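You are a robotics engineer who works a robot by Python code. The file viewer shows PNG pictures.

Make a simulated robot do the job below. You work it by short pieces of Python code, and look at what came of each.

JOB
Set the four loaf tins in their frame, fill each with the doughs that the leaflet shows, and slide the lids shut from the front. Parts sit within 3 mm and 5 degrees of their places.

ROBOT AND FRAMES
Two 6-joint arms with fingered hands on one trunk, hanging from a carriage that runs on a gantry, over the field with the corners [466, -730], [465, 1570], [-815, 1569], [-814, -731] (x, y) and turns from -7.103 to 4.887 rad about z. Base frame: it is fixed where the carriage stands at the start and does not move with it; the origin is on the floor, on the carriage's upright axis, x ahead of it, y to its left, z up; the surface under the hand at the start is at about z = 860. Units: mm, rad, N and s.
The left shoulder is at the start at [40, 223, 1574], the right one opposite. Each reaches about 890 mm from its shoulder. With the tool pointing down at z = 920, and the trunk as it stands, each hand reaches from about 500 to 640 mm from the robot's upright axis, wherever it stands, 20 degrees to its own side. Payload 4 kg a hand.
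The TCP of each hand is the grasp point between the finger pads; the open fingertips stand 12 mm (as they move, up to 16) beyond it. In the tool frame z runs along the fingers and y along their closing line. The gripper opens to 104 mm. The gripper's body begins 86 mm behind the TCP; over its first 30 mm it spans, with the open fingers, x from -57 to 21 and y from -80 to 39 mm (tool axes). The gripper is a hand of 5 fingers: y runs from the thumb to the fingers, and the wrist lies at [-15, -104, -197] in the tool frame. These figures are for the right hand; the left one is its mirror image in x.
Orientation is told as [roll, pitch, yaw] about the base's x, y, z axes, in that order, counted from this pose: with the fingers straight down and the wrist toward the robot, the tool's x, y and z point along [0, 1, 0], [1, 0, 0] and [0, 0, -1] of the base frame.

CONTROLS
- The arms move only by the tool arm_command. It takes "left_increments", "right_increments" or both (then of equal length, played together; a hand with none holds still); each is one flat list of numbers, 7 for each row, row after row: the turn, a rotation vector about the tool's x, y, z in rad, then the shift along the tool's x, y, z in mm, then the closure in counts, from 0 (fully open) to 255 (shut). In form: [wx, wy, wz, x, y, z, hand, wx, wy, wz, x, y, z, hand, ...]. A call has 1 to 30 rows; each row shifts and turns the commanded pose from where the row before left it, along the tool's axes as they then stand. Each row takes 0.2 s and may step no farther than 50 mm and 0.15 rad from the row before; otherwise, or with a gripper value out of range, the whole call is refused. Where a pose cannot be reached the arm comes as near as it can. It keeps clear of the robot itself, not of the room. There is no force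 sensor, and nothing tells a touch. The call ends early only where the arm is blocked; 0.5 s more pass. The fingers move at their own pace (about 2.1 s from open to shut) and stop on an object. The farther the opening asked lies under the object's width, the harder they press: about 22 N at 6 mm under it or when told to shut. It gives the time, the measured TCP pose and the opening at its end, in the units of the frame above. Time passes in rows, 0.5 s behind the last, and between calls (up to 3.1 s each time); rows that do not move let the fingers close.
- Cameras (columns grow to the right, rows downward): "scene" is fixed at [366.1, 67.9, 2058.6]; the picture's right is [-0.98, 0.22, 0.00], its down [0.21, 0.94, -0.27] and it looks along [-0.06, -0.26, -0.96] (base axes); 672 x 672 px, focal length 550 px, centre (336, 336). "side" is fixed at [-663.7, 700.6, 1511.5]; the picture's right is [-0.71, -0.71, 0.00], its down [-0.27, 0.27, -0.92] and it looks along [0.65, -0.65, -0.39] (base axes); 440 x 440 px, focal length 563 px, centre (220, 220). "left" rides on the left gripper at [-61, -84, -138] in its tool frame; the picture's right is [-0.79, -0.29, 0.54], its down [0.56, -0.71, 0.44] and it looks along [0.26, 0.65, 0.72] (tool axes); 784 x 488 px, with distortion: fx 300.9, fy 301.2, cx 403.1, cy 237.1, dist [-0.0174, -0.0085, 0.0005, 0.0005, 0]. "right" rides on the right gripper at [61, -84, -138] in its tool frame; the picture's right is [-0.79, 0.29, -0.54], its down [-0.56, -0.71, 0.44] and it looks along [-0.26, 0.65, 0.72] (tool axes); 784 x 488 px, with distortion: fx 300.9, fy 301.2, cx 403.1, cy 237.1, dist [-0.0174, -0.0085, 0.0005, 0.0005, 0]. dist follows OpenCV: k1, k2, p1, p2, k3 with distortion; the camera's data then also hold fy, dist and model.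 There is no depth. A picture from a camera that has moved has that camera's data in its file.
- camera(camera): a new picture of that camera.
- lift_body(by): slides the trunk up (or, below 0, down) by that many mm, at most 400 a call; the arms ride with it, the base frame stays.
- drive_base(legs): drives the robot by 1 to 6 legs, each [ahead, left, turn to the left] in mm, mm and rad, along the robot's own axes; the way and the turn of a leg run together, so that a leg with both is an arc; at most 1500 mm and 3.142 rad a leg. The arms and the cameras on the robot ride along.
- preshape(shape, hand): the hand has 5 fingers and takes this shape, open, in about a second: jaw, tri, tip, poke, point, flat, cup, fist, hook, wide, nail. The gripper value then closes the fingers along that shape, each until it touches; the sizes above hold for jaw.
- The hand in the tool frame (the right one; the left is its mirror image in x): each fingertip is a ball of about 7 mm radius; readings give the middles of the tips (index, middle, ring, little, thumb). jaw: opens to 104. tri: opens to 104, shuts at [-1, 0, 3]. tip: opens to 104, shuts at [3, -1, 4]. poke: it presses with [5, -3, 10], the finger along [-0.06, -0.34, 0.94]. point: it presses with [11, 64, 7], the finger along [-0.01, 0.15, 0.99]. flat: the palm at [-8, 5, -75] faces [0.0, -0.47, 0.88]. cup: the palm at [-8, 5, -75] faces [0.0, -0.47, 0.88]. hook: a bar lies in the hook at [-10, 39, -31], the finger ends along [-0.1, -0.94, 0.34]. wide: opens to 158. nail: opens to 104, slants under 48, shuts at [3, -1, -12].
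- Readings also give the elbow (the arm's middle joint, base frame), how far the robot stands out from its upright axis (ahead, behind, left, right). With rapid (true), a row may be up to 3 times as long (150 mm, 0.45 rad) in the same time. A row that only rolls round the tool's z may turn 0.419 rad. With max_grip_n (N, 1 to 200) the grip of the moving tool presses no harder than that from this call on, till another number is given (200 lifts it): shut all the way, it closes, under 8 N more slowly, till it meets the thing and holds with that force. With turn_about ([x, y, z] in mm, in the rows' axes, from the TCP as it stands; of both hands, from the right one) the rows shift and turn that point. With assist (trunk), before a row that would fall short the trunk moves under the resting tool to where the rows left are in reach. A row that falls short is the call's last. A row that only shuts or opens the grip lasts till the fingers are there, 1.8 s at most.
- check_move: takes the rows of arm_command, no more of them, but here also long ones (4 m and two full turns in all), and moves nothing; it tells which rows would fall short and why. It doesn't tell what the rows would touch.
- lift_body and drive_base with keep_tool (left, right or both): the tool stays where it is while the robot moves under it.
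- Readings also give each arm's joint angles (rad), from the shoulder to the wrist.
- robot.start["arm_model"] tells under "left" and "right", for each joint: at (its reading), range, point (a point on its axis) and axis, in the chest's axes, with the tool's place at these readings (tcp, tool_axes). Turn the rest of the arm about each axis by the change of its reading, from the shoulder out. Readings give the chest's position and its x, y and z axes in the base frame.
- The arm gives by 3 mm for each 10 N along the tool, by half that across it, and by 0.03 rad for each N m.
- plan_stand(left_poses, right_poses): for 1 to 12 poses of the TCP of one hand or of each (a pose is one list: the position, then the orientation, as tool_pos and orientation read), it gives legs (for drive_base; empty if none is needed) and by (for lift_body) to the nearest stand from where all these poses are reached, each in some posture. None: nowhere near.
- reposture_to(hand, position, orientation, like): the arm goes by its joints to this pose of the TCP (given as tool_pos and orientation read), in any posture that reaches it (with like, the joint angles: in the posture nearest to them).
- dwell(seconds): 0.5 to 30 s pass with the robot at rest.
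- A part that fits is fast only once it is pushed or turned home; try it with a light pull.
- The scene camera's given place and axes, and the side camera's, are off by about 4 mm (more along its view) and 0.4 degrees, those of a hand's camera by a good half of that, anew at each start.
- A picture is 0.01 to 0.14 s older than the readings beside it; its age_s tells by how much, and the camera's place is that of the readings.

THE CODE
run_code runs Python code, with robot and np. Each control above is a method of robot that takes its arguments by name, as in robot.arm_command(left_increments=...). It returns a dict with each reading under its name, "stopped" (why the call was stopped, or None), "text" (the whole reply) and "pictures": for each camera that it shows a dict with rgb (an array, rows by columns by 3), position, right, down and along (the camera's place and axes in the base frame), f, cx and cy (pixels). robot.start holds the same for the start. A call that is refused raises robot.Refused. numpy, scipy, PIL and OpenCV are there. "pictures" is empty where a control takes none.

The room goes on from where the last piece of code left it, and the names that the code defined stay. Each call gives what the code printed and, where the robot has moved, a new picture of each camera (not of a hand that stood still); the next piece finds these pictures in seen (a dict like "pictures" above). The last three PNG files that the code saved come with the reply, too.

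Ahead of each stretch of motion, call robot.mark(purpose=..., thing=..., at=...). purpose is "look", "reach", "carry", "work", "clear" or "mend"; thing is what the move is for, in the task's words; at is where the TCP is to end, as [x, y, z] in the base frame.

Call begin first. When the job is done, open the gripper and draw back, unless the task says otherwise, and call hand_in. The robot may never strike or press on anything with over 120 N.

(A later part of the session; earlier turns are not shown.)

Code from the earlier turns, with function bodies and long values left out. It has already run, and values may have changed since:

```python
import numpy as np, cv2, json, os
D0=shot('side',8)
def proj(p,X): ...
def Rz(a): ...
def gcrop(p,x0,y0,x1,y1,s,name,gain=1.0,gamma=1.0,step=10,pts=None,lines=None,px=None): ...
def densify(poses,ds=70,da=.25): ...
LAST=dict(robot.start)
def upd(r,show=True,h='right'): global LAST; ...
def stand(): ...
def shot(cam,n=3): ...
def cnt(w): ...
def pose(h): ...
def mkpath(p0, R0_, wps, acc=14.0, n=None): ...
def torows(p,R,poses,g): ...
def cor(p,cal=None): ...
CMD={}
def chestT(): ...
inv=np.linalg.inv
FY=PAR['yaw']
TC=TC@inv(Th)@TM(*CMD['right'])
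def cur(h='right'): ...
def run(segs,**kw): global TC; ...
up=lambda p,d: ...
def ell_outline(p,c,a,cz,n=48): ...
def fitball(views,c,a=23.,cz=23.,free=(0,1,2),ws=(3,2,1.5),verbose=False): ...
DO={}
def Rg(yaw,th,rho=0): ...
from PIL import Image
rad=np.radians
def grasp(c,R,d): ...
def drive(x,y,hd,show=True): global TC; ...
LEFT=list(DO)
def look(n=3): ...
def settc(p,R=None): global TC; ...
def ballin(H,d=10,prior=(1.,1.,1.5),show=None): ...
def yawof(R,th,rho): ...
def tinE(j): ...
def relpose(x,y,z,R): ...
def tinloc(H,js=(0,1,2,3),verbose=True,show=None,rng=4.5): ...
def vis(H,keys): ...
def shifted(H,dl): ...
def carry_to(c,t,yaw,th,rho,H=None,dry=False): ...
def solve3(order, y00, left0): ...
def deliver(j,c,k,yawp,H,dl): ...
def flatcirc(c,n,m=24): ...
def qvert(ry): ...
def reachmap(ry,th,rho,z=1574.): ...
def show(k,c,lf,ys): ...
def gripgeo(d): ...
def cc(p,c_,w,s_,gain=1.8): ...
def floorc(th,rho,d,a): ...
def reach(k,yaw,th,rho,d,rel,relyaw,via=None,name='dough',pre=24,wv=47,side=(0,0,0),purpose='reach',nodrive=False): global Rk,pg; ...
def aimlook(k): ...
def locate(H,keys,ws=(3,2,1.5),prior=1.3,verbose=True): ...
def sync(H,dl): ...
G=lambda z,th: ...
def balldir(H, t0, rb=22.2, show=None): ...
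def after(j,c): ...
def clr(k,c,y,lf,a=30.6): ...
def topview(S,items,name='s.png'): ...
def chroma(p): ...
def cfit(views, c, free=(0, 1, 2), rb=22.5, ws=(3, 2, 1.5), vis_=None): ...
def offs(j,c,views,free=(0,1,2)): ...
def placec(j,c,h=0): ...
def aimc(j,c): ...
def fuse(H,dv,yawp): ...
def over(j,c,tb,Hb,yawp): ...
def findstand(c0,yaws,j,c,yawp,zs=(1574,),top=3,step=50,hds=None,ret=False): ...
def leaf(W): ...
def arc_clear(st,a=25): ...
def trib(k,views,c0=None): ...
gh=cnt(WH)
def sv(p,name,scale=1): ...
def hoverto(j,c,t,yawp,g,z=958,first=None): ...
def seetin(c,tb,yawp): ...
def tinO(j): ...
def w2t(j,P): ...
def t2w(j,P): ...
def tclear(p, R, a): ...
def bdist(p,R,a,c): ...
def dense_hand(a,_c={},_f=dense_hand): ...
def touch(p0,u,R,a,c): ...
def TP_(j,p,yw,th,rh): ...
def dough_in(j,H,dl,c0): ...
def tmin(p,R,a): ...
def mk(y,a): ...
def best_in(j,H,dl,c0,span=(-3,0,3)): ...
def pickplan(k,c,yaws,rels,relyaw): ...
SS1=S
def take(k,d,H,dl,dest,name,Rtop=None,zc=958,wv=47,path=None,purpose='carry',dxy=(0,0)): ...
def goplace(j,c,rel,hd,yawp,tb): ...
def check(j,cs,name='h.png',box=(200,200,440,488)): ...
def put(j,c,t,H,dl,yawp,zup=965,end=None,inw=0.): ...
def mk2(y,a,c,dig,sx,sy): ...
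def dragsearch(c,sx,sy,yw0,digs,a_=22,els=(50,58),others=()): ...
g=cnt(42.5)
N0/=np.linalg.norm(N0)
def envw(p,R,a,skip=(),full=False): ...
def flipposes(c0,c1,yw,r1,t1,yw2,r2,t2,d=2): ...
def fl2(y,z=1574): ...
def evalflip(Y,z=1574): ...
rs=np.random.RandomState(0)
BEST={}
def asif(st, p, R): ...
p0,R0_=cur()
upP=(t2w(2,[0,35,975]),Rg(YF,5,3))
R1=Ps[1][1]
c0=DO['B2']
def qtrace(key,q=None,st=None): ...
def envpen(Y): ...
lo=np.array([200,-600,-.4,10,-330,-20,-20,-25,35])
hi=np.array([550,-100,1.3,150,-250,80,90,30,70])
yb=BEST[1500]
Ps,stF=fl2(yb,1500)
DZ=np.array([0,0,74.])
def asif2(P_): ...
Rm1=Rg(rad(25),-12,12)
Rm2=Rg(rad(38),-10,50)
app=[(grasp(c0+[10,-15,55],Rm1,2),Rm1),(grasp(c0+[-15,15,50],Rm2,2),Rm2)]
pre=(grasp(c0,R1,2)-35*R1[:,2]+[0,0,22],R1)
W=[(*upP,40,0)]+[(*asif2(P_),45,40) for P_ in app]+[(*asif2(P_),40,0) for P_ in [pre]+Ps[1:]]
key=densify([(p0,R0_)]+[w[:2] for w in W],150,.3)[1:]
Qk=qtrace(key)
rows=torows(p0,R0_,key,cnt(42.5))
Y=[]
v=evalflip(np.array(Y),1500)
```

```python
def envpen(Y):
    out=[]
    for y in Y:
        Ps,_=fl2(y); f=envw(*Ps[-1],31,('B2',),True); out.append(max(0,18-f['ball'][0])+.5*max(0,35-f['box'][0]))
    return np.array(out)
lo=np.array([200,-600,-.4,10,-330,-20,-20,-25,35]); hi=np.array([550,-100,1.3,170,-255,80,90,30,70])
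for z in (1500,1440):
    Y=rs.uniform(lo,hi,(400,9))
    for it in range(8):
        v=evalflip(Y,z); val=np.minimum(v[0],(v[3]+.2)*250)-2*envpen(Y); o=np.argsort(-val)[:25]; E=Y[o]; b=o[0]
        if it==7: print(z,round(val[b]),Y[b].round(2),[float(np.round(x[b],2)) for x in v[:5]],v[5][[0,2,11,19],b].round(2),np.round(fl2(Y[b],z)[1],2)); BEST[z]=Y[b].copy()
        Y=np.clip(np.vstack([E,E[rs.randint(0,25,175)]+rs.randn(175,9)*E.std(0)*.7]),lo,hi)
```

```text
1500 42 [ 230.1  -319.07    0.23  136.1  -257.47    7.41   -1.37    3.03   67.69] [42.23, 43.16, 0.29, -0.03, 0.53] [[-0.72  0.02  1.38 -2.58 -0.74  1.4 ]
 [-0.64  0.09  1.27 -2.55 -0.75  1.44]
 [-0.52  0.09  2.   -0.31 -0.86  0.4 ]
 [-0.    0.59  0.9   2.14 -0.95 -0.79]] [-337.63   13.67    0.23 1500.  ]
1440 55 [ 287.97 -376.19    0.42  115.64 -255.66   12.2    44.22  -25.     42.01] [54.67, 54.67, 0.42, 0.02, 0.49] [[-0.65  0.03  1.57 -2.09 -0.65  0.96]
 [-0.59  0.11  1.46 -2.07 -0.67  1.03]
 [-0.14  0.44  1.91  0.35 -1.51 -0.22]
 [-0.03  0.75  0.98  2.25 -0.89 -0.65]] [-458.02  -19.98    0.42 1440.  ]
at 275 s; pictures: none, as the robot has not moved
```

```python
yb=BEST[1500]; Ps,stF=fl2(yb,1500)
app=[(grasp(c0+[30,-45,45],Rm1,2),Rm1),(grasp(c0+[-5,-15,40],Rm2,2),Rm2)]
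W=[(*upP,40,0)]+[(*asif2(P_),45,40) for P_ in app]+[(*asif2(P_),40,0) for P_ in [pre]+Ps[1:]]
key=densify([(p0,R0_)]+[w[:2] for w in W],150,.3)[1:]; print(len(key)); Qk=qtrace(key); print(Qk[:,1].round(2),Qk[:,4].round(2),Qk[:,3].round(2))
rows=torows(p0,R0_,key,cnt(42.5)); txt=robot.check_move(right_increments=np.array(rows)[:30].ravel().tolist())['text']; print(txt[:200])
print([envw(p,R,30.6,('B2',)) for p,R in densify([pre]+Ps[1:],30,.3)])
p,R=cur(); robot.mark(purpose='clear',thing='brown dough',at=upP[0].tolist())
run([([(p+Rz(FY)@[0,-3,9],R,10,4),(*upP,30,0)],g)])
H,dl=check(2,'F',box=(260,200,440,380))
```

```text
24
[ 0.23  0.15  0.22  0.26  0.28  0.29  0.3   0.08 -0.05 -0.04  0.02  0.02  0.09  0.11  0.08  0.03 -0.03 -0.01  0.09  0.34  0.52  0.65  0.62  0.59] [-1.29 -1.42 -1.23 -1.08 -0.97 -0.94 -0.96 -0.8  -0.55 -0.44 -0.52 -0.72 -0.75 -0.57 -0.46 -0.4  -0.47 -0.66 -0.86 -0.73 -0.54 -0.52 -0.9  -0.95] [ 1.22  0.87  0.81  0.68  0.49  0.26  0.05 -0.3  -0.74 -1.48 -2.15 -2.56 -2.55 -2.4  -2.07 -1.59 -0.99 -0.57 -0.31  0.13  0.69  1.57  2.15  2.14]
every row is in reach
right fingertips at the last pose, as now bent (base frame): [[668.0, -339.0, 975.0], [667.0, -349.0, 960.0], [622.0, -401.0, 977.0], [618.0, -414.0, 966.0], [612.0, -335.0, 966.
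[(35.9, 'floor', 'idx0.0'), (20.0, 'floor', 'idx0.0'), (4.2, 'floor', 'idx0.0'), (24.2, 'ball', 'th0.0'), (24.7, 'ball', 'th0.0'), (31.3, 'ball', 'th0.0'), (43.0, 'ball', 'th0.0'), (58.4, 'ball', 'th0.0'), (76.6, 'ball', 'th0.0'), (73.0, 'floor', 'th0.0'), (59.3, 'floor', 'mid0.0'), (45.6, 'floor', 'mid0.0'), (22.5, 'floor', 'lit2.0'), (4.5, 'floor', 'lit2.0')]
rows 8 err 0.0 margin 0.55 smin 102 dq 0.12 [-0.38  0.15  1.91  0.87 -1.42 -1.54]
t 276.7 stop None | right [496.7, -156.2, 975.0] [-0.054, -0.085, 1.506] w 41.2 | base [241.5, 33.0, 0.002]
  off target [ 0.22 -0.91  0.  ] [-2.24 -1.29  0.5 ]
tin delta [-0.9 -1.6  1. ] n 229 score 0.71
2 F [ 1.  -2.6] votes 4
at 277 s; pictures: scene, right, side, h.png
```

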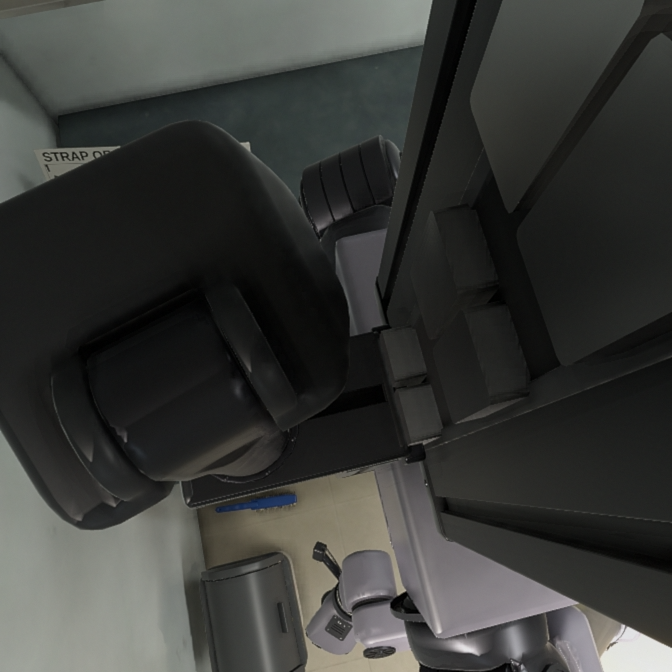

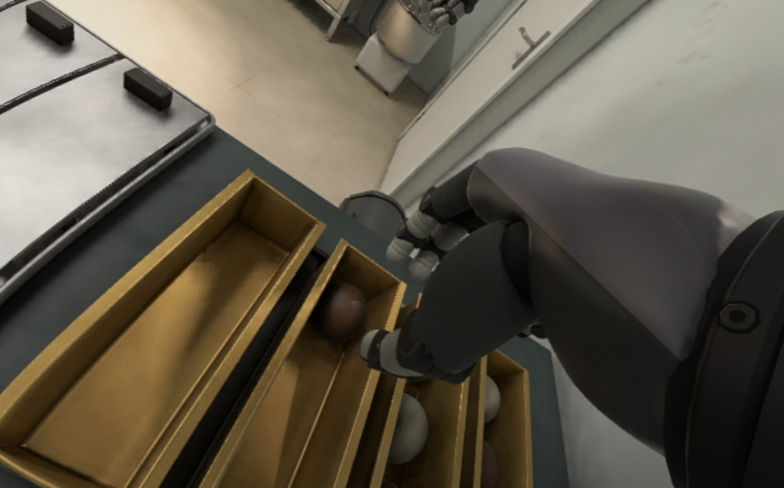

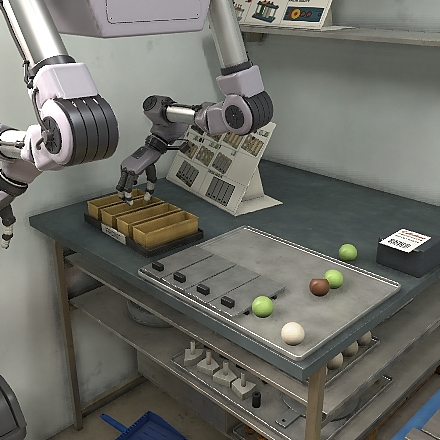

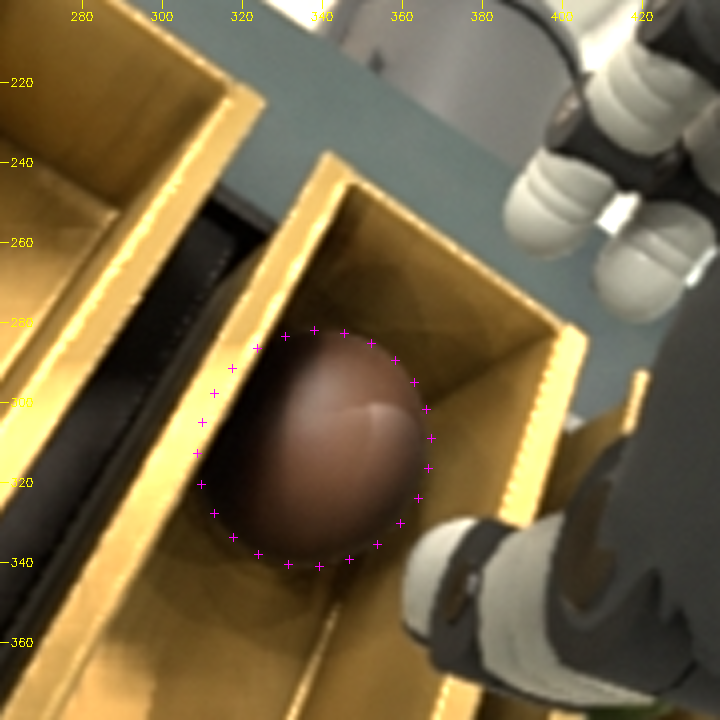

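```python
def lift(by):
    global TC
    T0=chestT(); r=upd(robot.lift_body(by=float(by)),False); TC=chestT()@inv(T0)@TC; CMD['right']=(TC[:3,3].copy(),TC[:3,:3].copy())
    print('t',r['clock'],'stop',r['stopped'],np.round(stand(),2),'meas-cmd',pose('right')[0]-TC[:3,3]); return r
robot.mark(purpose='mend',thing='upside-down brown dough',at=Ps[1][0].tolist())
print(arc_clear(stF[:3])); drive(*stF[:3])
H=look(1); settc(.5*(H['tool'][0]+pose('right')[0]))
W=[(P_[0]+DZ,P_[1],40,40) for P_ in app]+[(pre[0]+DZ,pre[1],30,0)]
print(min(envw(p,R,30.6) for p,R in mkpath(*cur(),W)))
run([(W,cnt(48))]); print(LAST['right_fingertips']); HA=look(3); SA=shot('scene',4); DA=shot('side',4)
print(envw(cur()[0]-DZ,cur()[1],31,('B2',),True))
```

```text
254.7454776006321
t 280.2 stop None stand [-339.2    11.8     0.23 1574.8 ] aim [-337.63   13.67    0.23] meas-cmd [-0.75 -0.2  -0.2 ] [-1.87 -1.78  2.33]
(70.6, 'ball', 'mid0.0')
rows 25 err 0.0 margin 0.30 smin 45 dq 0.37 [-0.74  0.02  1.42 -2.56 -0.72  1.37]
t 285.4 stop None | right [-69.7, -217.8, 992.8] [-1.295, 0.019, 0.772] w 46.5 | base [-339.9, 12.7, 0.234]
  off target [-1.15 -0.93  0.92] [-1.86 -2.12  1.41]
[[7.9, 30.7, 3.8], [-10.0, 31.0, 4.6], [-26.0, -6.4, -55.5], [-42.6, -9.6, -61.9], [-0.4, -31.1, 2.8]]
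{'ball': (54.7, 'th0.0'), 'rim': (50.1, 'th2.2'), 'floor': (35.8, 'idx0.0'), 'lid': (60.2, 'idx0.0'), 'box': (198.7, 'th0.0')}
at 285 s; pictures: scene, right, left, side
```

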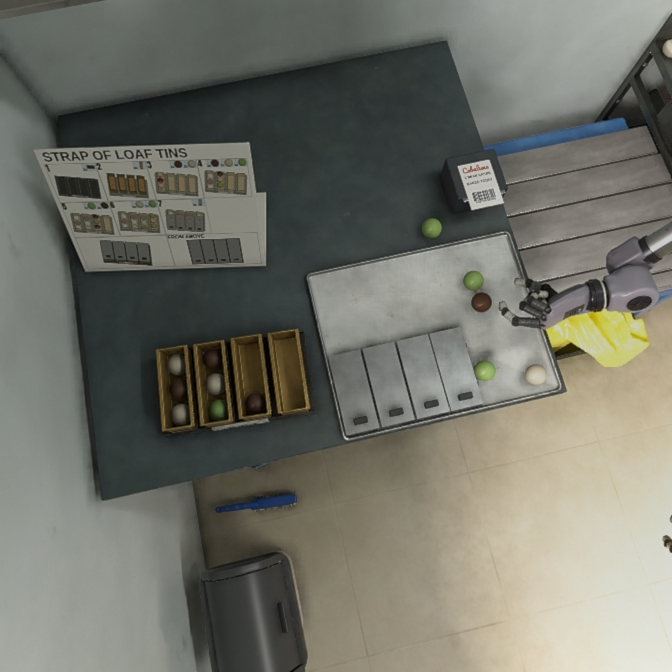

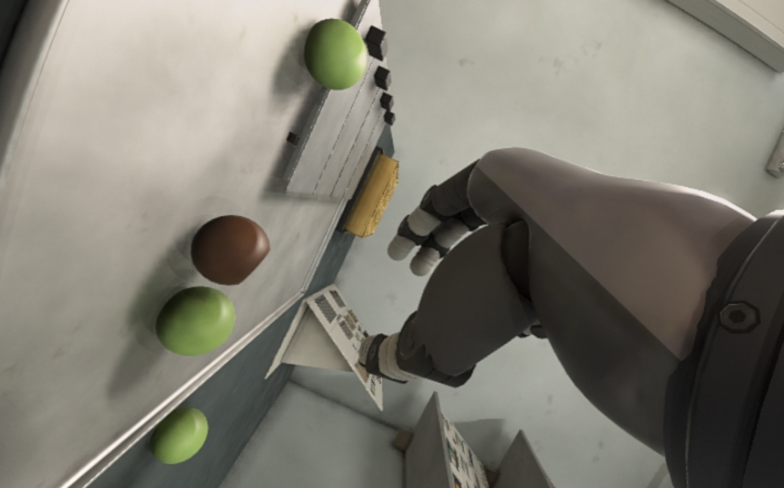

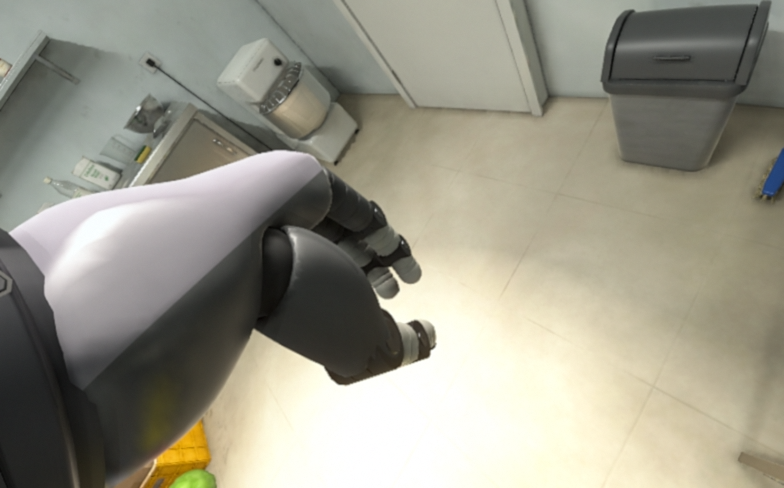

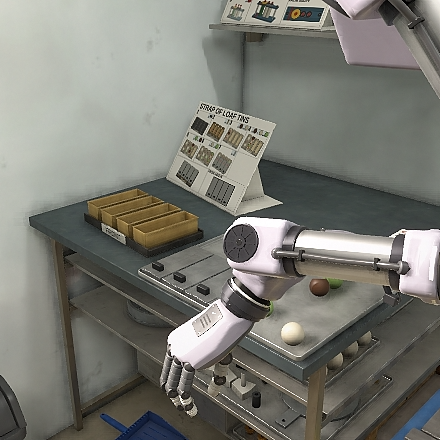

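```python
lift(-74); HB=look(3)
def cutpts(c,N,n=40):
    a=np.cross(N,[0,0,1.]); a/=np.linalg.norm(a); b=np.cross(N,a); t=np.linspace(0,2*np.pi,n,endpoint=False)
    return c+17*N+15*(np.outer(np.cos(t),a)+np.outer(np.sin(t),b))
ims=[]
for h_ in (HA,HB):
    dl=locate(h_,[k for k in vis(h_,LEFT) if k!='B2']); h_['dl']=dl; u,v=proj(cor(h_),DO['B2']-dl)[0].astype(int)
    ims.append(gcrop(cor(h_),u-60,v-60,u+60,v+60,6,None,gain=1.4,pts=np.vstack([proj(cor(h_),cutpts(DO['B2']-dl,N0,16)),ell_outline(h_,DO['B2']-dl,22.7,22.7,24)[0]]),step=20))
Image.fromarray(np.hstack(ims)).save('h.png')
```

```text
t 286.9 stop None [-340.     11.3     0.24 1500.3 ] meas-cmd [-0.15 -0.13  1.32]
delta [ 0.16 -0.32 -1.33] r [22.68 22.72] reading-picture [  0.06  -0.99 -74.06]
Traceback (most recent call last):
  File "code189", line 8, in <module>
    ims.append(gcrop(cor(h_),u-60,v-60,u+60,v+60,6,None,gain=1.4,pts=np.vstack([proj(cor(h_),cutpts(DO['B2']-dl,N0,16)),ell_outline(h_,DO['B2']-dl,22.7,22.7,24)[0]]),step=20))
                                                                     ~~~~~~~~~^^^^^^^^^^^^^^^^^^^^^^^^^^^^^^^^^^^^^^^^^^^^^^^^^^^^^^^^^^^^^^^^^^^^^^^^^^^^^^^^^^^^^^^
ValueError: all the input array dimensions except for the concatenation axis must match exactly, but along dimension 1, the array at index 0 has size 2 and the array at index 1 has size 3
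at 287 s; pictures: scene, right, left, side
```

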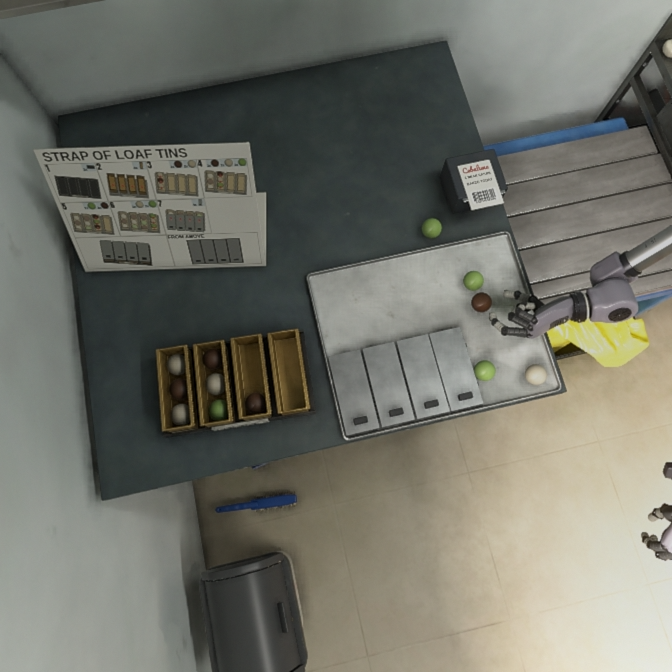

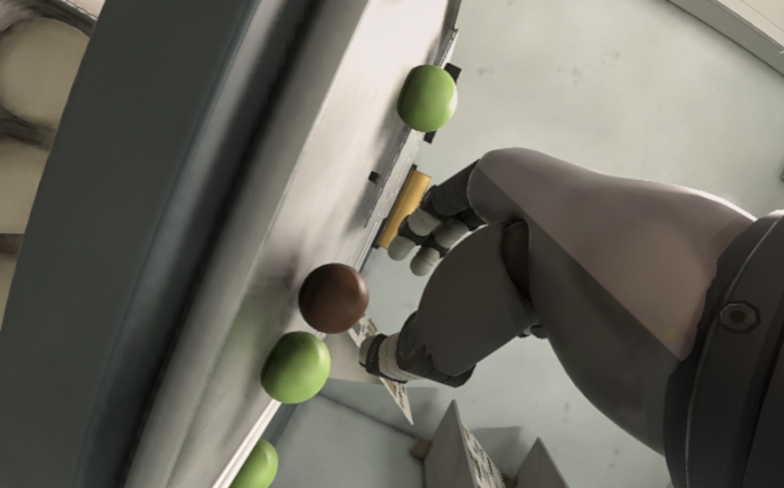

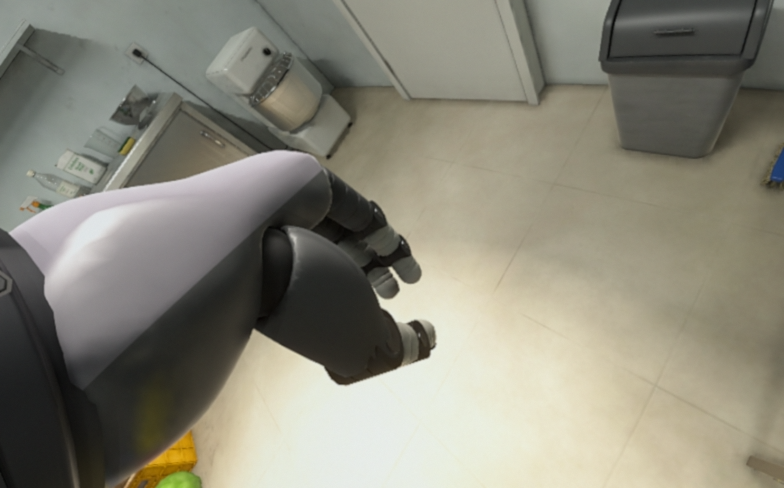

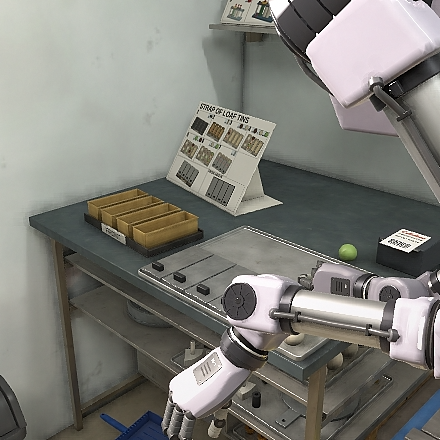

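```python
ims=[]
for h_ in (HA,HB):
    dl=locate(h_,['G1','G3']); h_['dl']=dl; u,v=proj(cor(h_),DO['B2']-dl)[0].astype(int)
    ims.append(gcrop(cor(h_),u-60,v-60,u+60,v+60,6,None,gain=1.4,pts=np.vstack([cutpts(DO['B2']-dl,N0,16),ell_outline(h_,DO['B2']-dl,22.7,22.7,24)[0]]),step=20))
Image.fromarray(np.hstack(ims)).save('h.png')
```

```text
delta [ 0.16 -0.32 -1.33] r [22.68 22.72] reading-picture [  0.06  -0.99 -74.06]
delta [-0.3   0.17 -0.86] r [22.66 22.71] reading-picture [-1.19 -0.04 -0.07]
at 287 s; pictures: h.png
```

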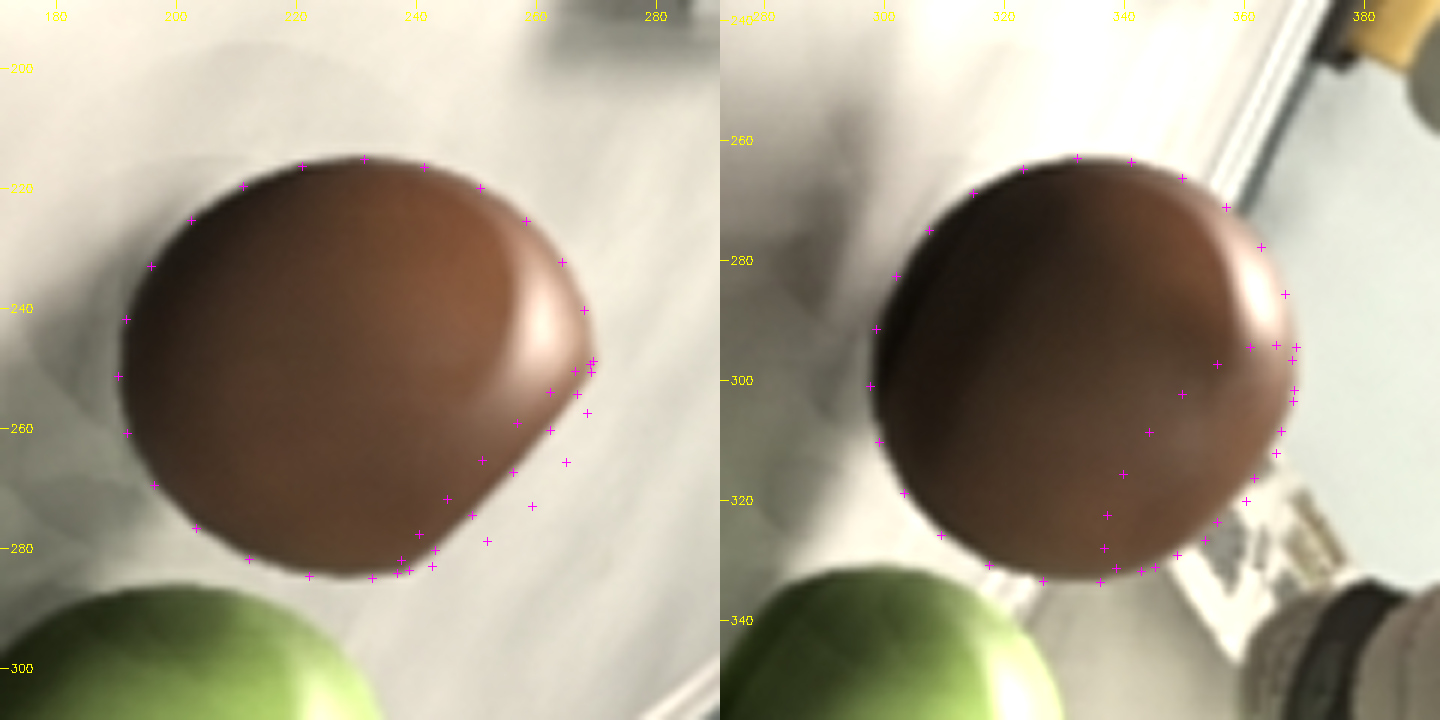

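```python
sync(HB,HB['dl']); Rk=R1; pg=grasp(DO['B2']+[0,0,.5],R1,2)
W=[(pg-20*R1[:,2]+[0,0,2],R1,14,8),(pg,R1,10,0)]
print([(envw(p,R,31,('B2',))[0],bdist(p,R,31,DO['B2'])[0]) for p,R in mkpath(*cur(),W)])
run([(W,cnt(48)),(1,cnt(48)),(1,gh)],max_grip_n=6); print(LAST['right_fingertips'],LAST['right_gripper_width'])
Ha=look(2); ta=balldir(Ha,gripgeo(2)[1]); gcrop(cor(Ha),300,210,470,380,5,'h.png',gain=1.4,step=20)
```

```text
[(27.8, 17.13), (17.4, 10.71), (10.5, 5.96), (7.2, 2.85), (4.7, 1.82)]
rows 7 err 0.0 margin 0.30 smin 103 dq 0.05 [-0.64  0.08  1.27 -2.54 -0.75  1.44]
t 289.2 stop None | right [-45.9, -242.6, 887.5] [-1.295, 0.02, 0.775] w 38.0 | base [-339.9, 12.7, 0.234]
  off target [-0.66 -1.46  0.74] [-2.55 -1.41  4.41]
[[8.4, 26.1, 3.7], [-9.6, 26.1, 4.7], [-26.0, -6.3, -59.5], [-42.1, -8.9, -65.6], [-0.1, -25.1, 1.3]] 38.0
ball in tool [5.69 1.58 7.79] r 23.52 n 30 med 0.78
   -> [5.8  1.41 7.51]
at 289 s; pictures: scene, right, side, h.png
```

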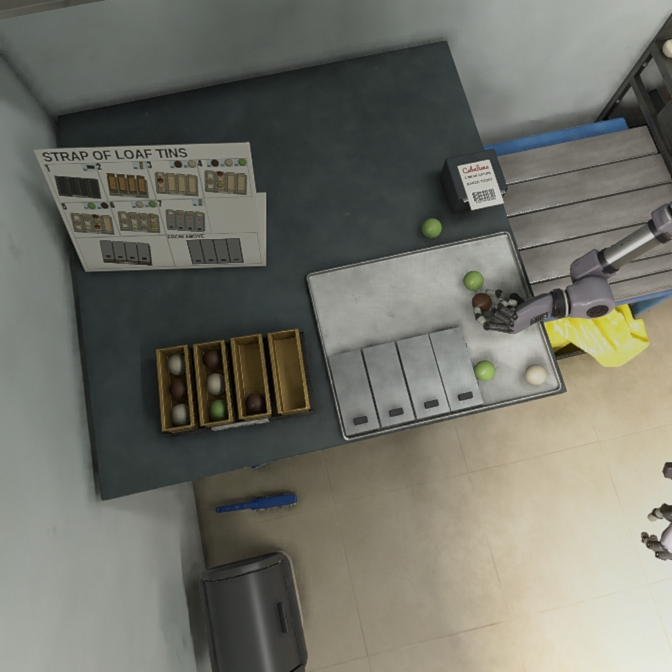

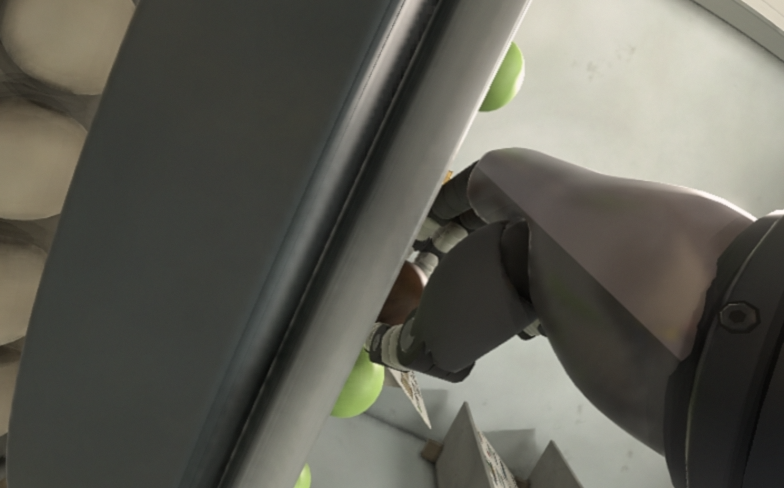

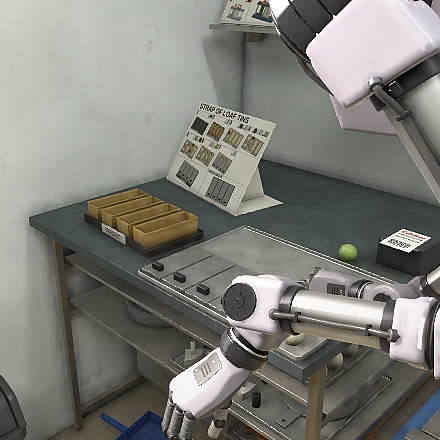

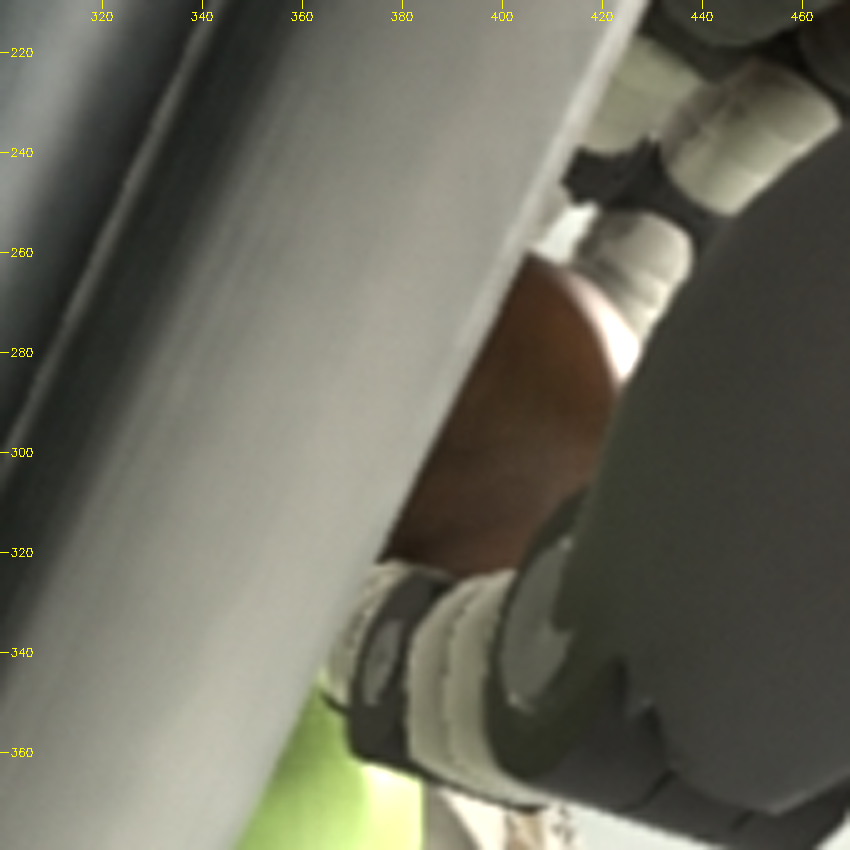

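```python
robot.mark(purpose='mend',thing='upside-down brown dough',at=Ps[-1][0].tolist())
run([([(up(pg,8),R1,8,4),(*Ps[2],16,0)],gh)]); print(LAST['right_fingertips'],LAST['right_gripper_width'])
Hb=look(2); tb=balldir(Hb,gripgeo(2)[1]); c_=Hb['tool'][0]+Hb['tool'][1]@tb; Nt=R1.T@N0; print(Nt)
gcrop(cor(Hb),300,210,470,380,5,'h.png',gain=1.4,step=20,pts=cutpts(c_,Hb['tool'][1]@Nt,16))
```

```text
rows 4 err 0.0 margin 0.33 smin 92 dq 0.07 [-0.74  0.1   1.49 -2.4  -0.57  1.35]
t 290.5 stop None | right [-47.1, -241.8, 915.0] [-1.189, 0.023, 0.772] w 33.9 | base [-339.9, 12.7, 0.234]
  off target [-1.94 -0.59  0.17] [ 1.24 -3.17 -0.98]
[[8.0, 23.4, 4.3], [-9.6, 23.8, 4.1], [-27.0, -4.3, -65.8], [-43.4, -7.5, -71.3], [0.1, -23.9, 2.8]] 33.9
ball in tool [1.44 1.1  6.24] r 19.98 n 58 med 0.47
   -> [1.63 0.83 5.77]
[-0.98 -0.03  0.21]
at 290 s; pictures: scene, right, side, h.png
```

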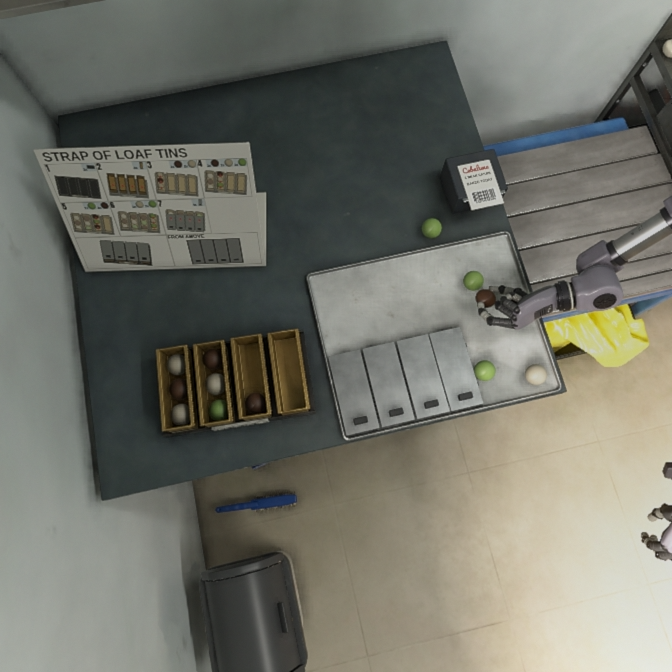

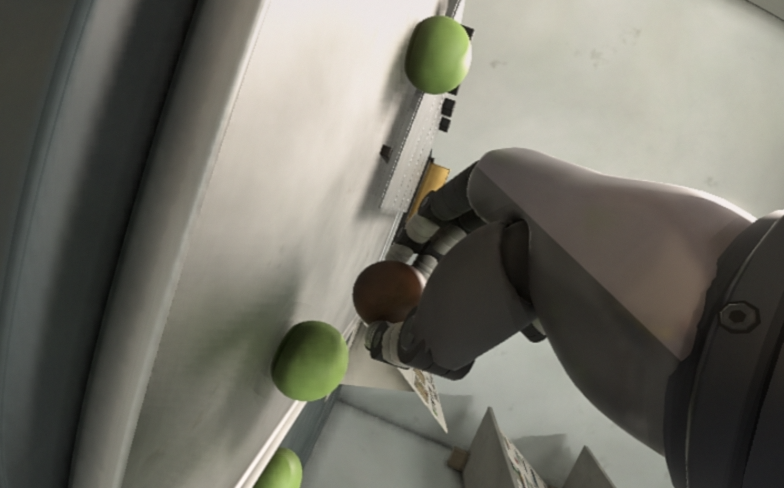

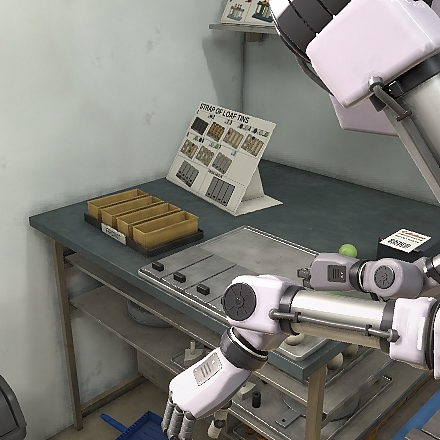

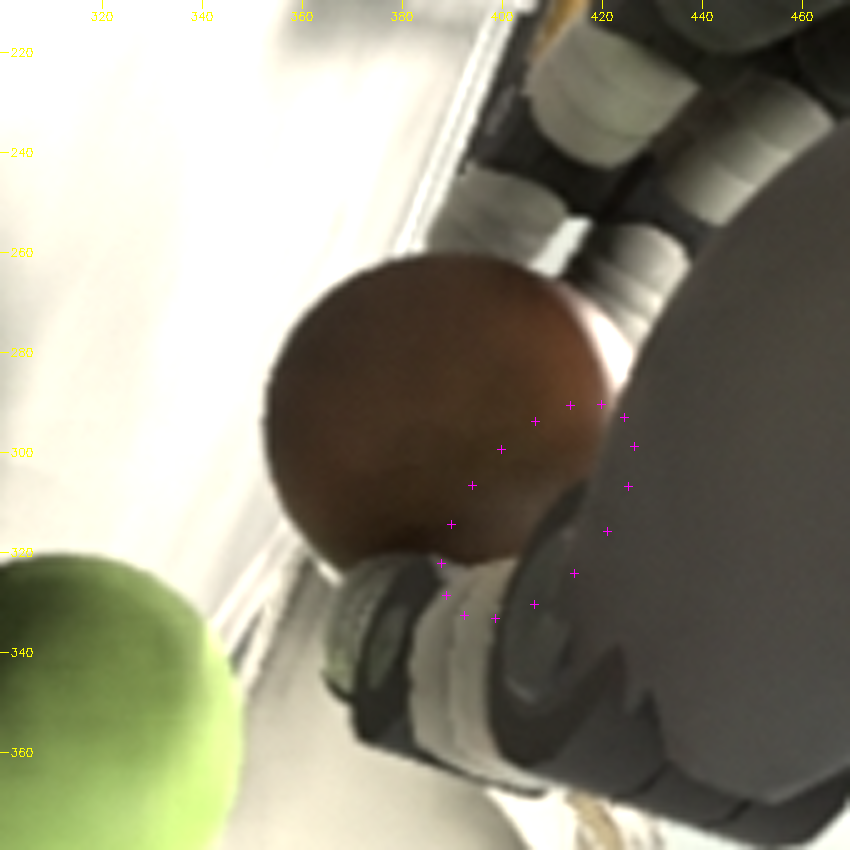

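```python
W=[(*Ps[3],32,50),(*Ps[4],32,12),(*Ps[5],10,0)]
print([envw(p,R,24,('B2',))[0] for p,R in mkpath(*cur(),W)])
run([(W,gh)]); print(LAST['right_fingertips'],LAST['right_gripper_width'])
Hc=look(2); tc=balldir(Hc,gripgeo(2)[1]); c_=Hc['tool'][0]+Hc['tool'][1]@tc; print(c_,Hc['tool'][1]@Nt,envw(*Hc['tool'],31,('B2',),True))
gcrop(cor(Hc),300,210,470,380,5,'h.png',gain=1.4,step=20,pts=np.vstack([c_-22.6*Hc['tool'][1]@Nt,cutpts(c_,Hc['tool'][1]@Nt,16)]))
```

```text
[25.2, 25.2, 26.1, 27.9, 30.4, 33.7, 37.6, 42.1, 47.1, 52.6, 58.5, 64.7, 71.2, 76.8, 78.1, 76.1, 73.6, 69.9, 65.2, 60.5, 55.9, 51.4, 46.9, 42.6, 36.3, 26.9, 12.7, 4.5]
rows 28 err 0.0 margin 0.36 smin 42 dq 0.32 [-0.    0.59  0.9   2.15 -0.95 -0.79]
t 296.7 stop None | right [135.4, -261.9, 897.4] [1.011, -0.046, 0.051] w 32.6 | base [-339.9, 12.7, 0.234]
  off target [-0.05 -0.14  1.85] [-3.01  0.04 -4.49]
[[7.8, 23.0, 4.2], [-9.6, 23.8, 4.1], [-26.1, -6.9, -56.0], [-42.0, -9.5, -62.3], [0.4, -25.3, 3.2]] 32.6
ball in tool [-1.57 -1.26  6.33] r 22.29 n 46 med 0.69
   -> [-2.08 -0.59  7.5 ]
[ 134.65 -256.26  890.3 ] [ 0.03 -0.34 -0.94] {'ball': (29.3, 'wrist1.0'), 'rim': (37.3, 'lit3.0'), 'floor': (5.4, 'lit2.0'), 'lid': (46.8, 'idx0.0'), 'box': (48.7, 'wrist1.0')}
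at 297 s; pictures: scene, right, side, h.png
```

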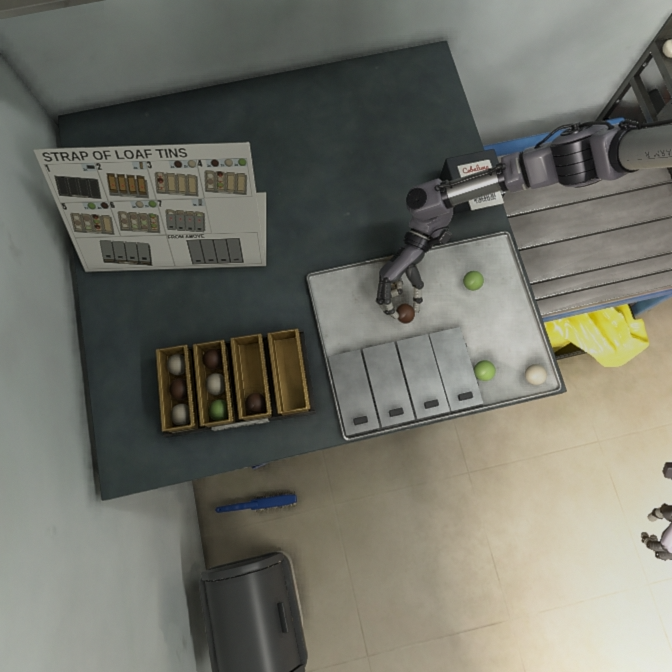

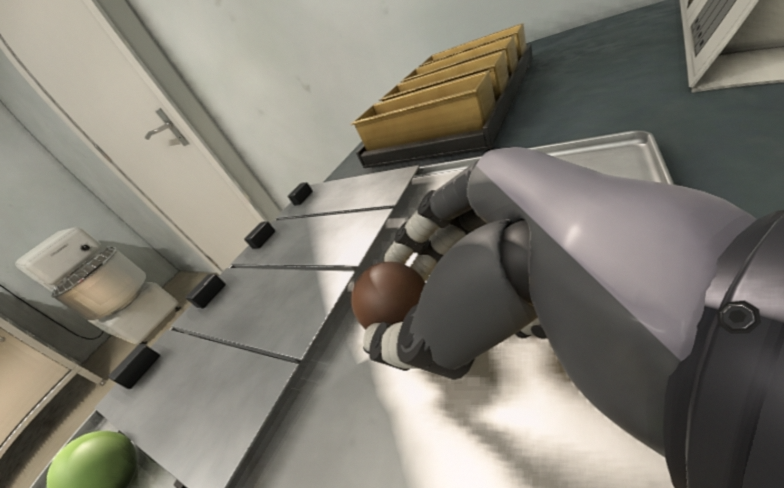

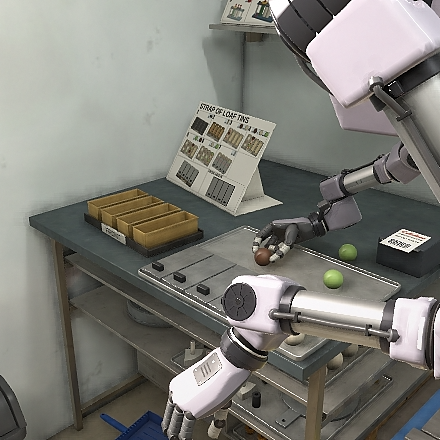

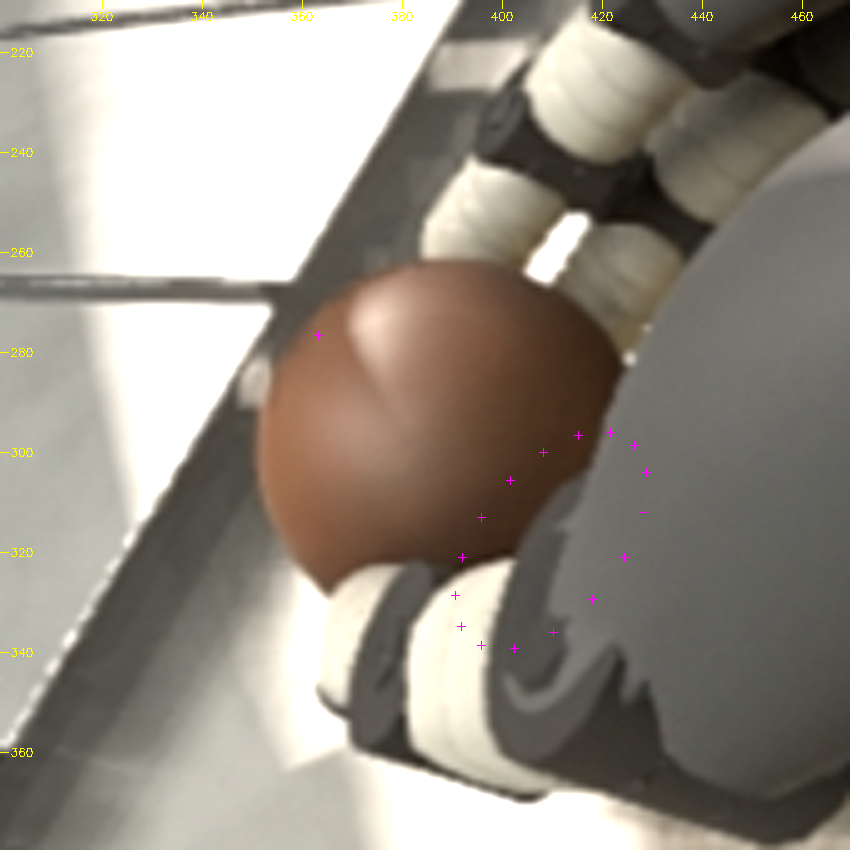

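```python
p,R=cur(); Ru=Rg(rad(7),3,-48); pu=grasp([135,-265,945],Ru,2)
robot.mark(purpose='clear',thing='brown dough',at=pu.tolist())
run([(1,cnt(52)),(2,cnt(52)),([(p+[0,-6,22],R,16,10),(pu,Ru,25,0)],cnt(52))],max_grip_n=200)
H=look(3); S=shot('scene',4); D=shot('side',4); DO['B2']=np.array([135,-262,882.])
dl=locate(H,['G3']) if 'G3' in vis(H,LEFT) else np.zeros(3)
x=fitball([H],DO['B2'],22.6,22.6,free=(0,1)); print(x); o=trib('B2',[H,D,S],x[:3]); print(o); print(trib('B2',[D,S],x[:3]))
u,v=proj(cor(H),o[0])[0].astype(int); gcrop(cor(H),u-60,v-60,u+60,v+60,6,'h.png',gain=1.4,step=20,pts=np.vstack([o[0]+[0,0,22.6],ell_outline(H,o[0],22.7,22.7,24)[0]]))
u,v=proj(cor(D),o[0])[0].astype(int); gcrop(cor(D),u-25,v-25,u+25,v+25,12,'a.png',gain=1.2,step=10,pts=ell_outline(D,np.r_[o[0][:2],881.6],22.7,22.7,24)[0])
```

```text
rows 8 err 0.0 margin 0.71 smin 52 dq 0.17 [-0.25  0.73  1.45  1.88 -0.66 -0.39]
t 299.7 stop None | right [133.9, -269.8, 950.0] [0.834, -0.038, 0.08] w 52.3 | base [-339.9, 12.7, 0.234]
  off target [-0.53 -1.19  0.76] [-4.18 -3.33 -3.41]
[ 131.71 -256.11  882.     22.6    22.6 ]
(array([ 130.96, -256.54,  885.15]), [1.5, 1.2, 0.5])
(array([ 131.66, -256.21,  886.01]), [0.0, 0.0])
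at 300 s; pictures: scene, right, side, h.png, a.png
```

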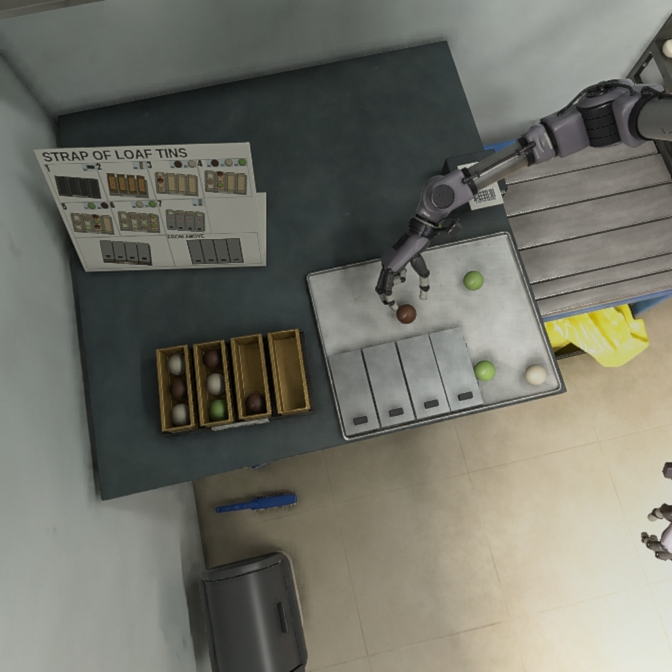

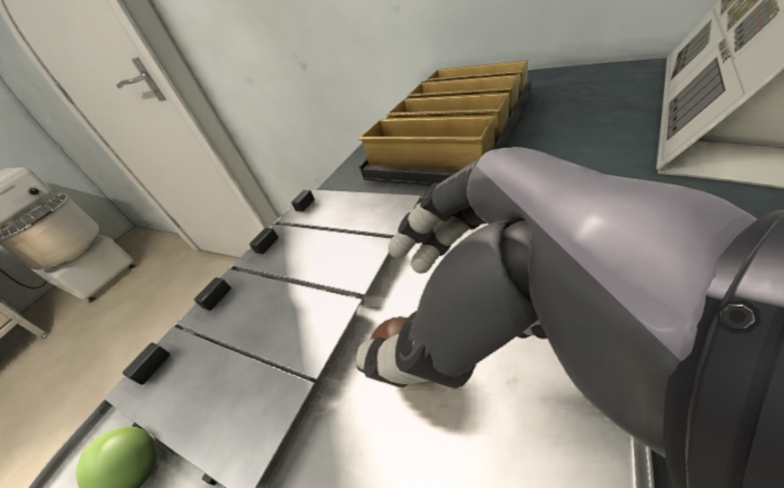

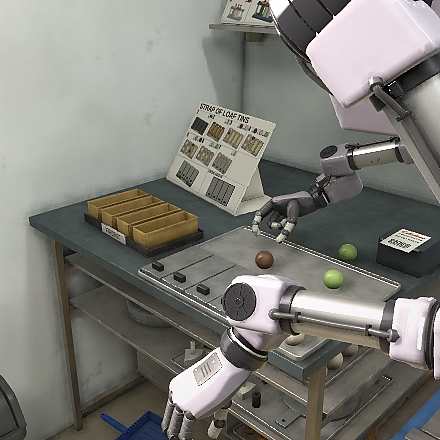

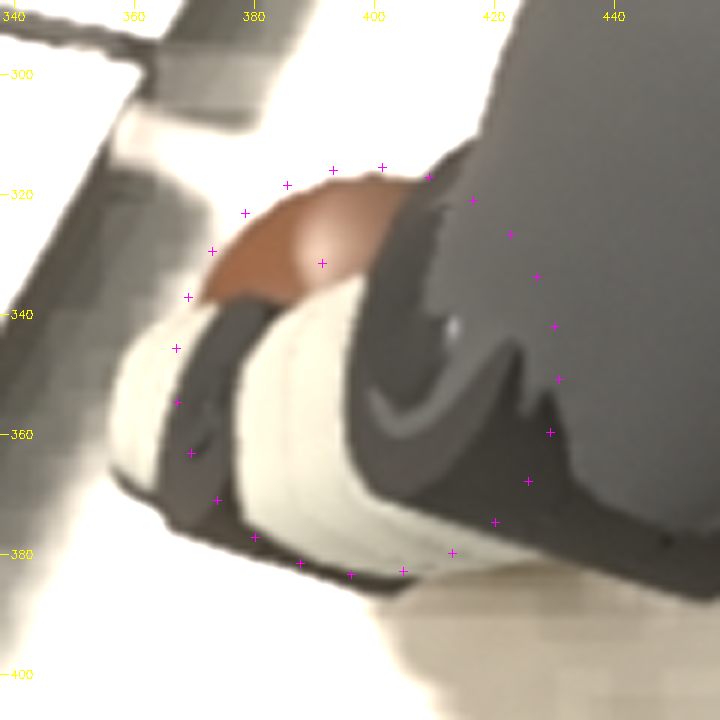

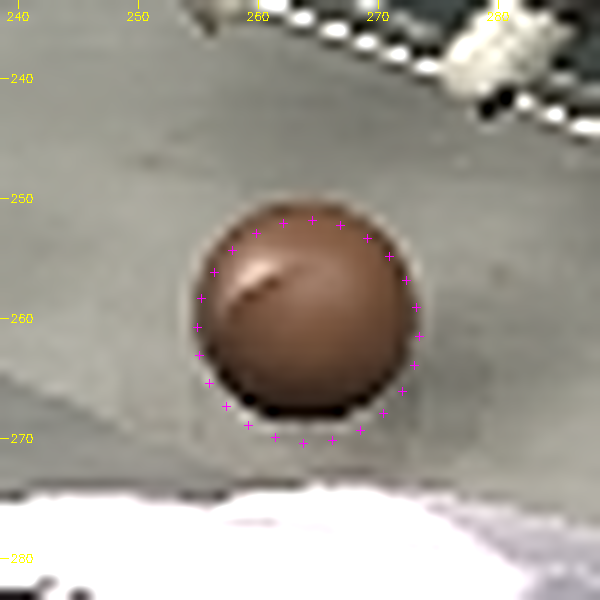

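```python
S=shot('scene',10); D=shot('side',10); cb=np.array([131.6,-256.2,885.6]); ims=[]
for p_ in (S,D):
    u,v=proj(cor(p_),cb)[0].round().astype(int); ims.append(gcrop(cor(p_),u-18,v-18,u+18,v+18,20,None,gain=1.3,step=6,pts=np.vstack([cb+[0,0,22.6],ell_outline(p_,cb,22.7,22.7,16)[0]])))
Image.fromarray(np.hstack(ims)).save('a.png')
ims=[]
for p_,c_ in ((SS1,DO['B3']),(D0,DO['B3']),(DA,np.array([-40.9,-244.6,885.5]))):
    u,v=proj(cor(p_),c_)[0].round().astype(int); ims.append(gcrop(cor(p_),u-18,v-18,u+18,v+18,14,None,gain=1.3,step=6,pts=np.vstack([c_+[0,0,22.6]])))
Image.fromarray(np.hstack(ims)).save('b.png')
```

```text
at 300 s; pictures: a.png, b.png
```

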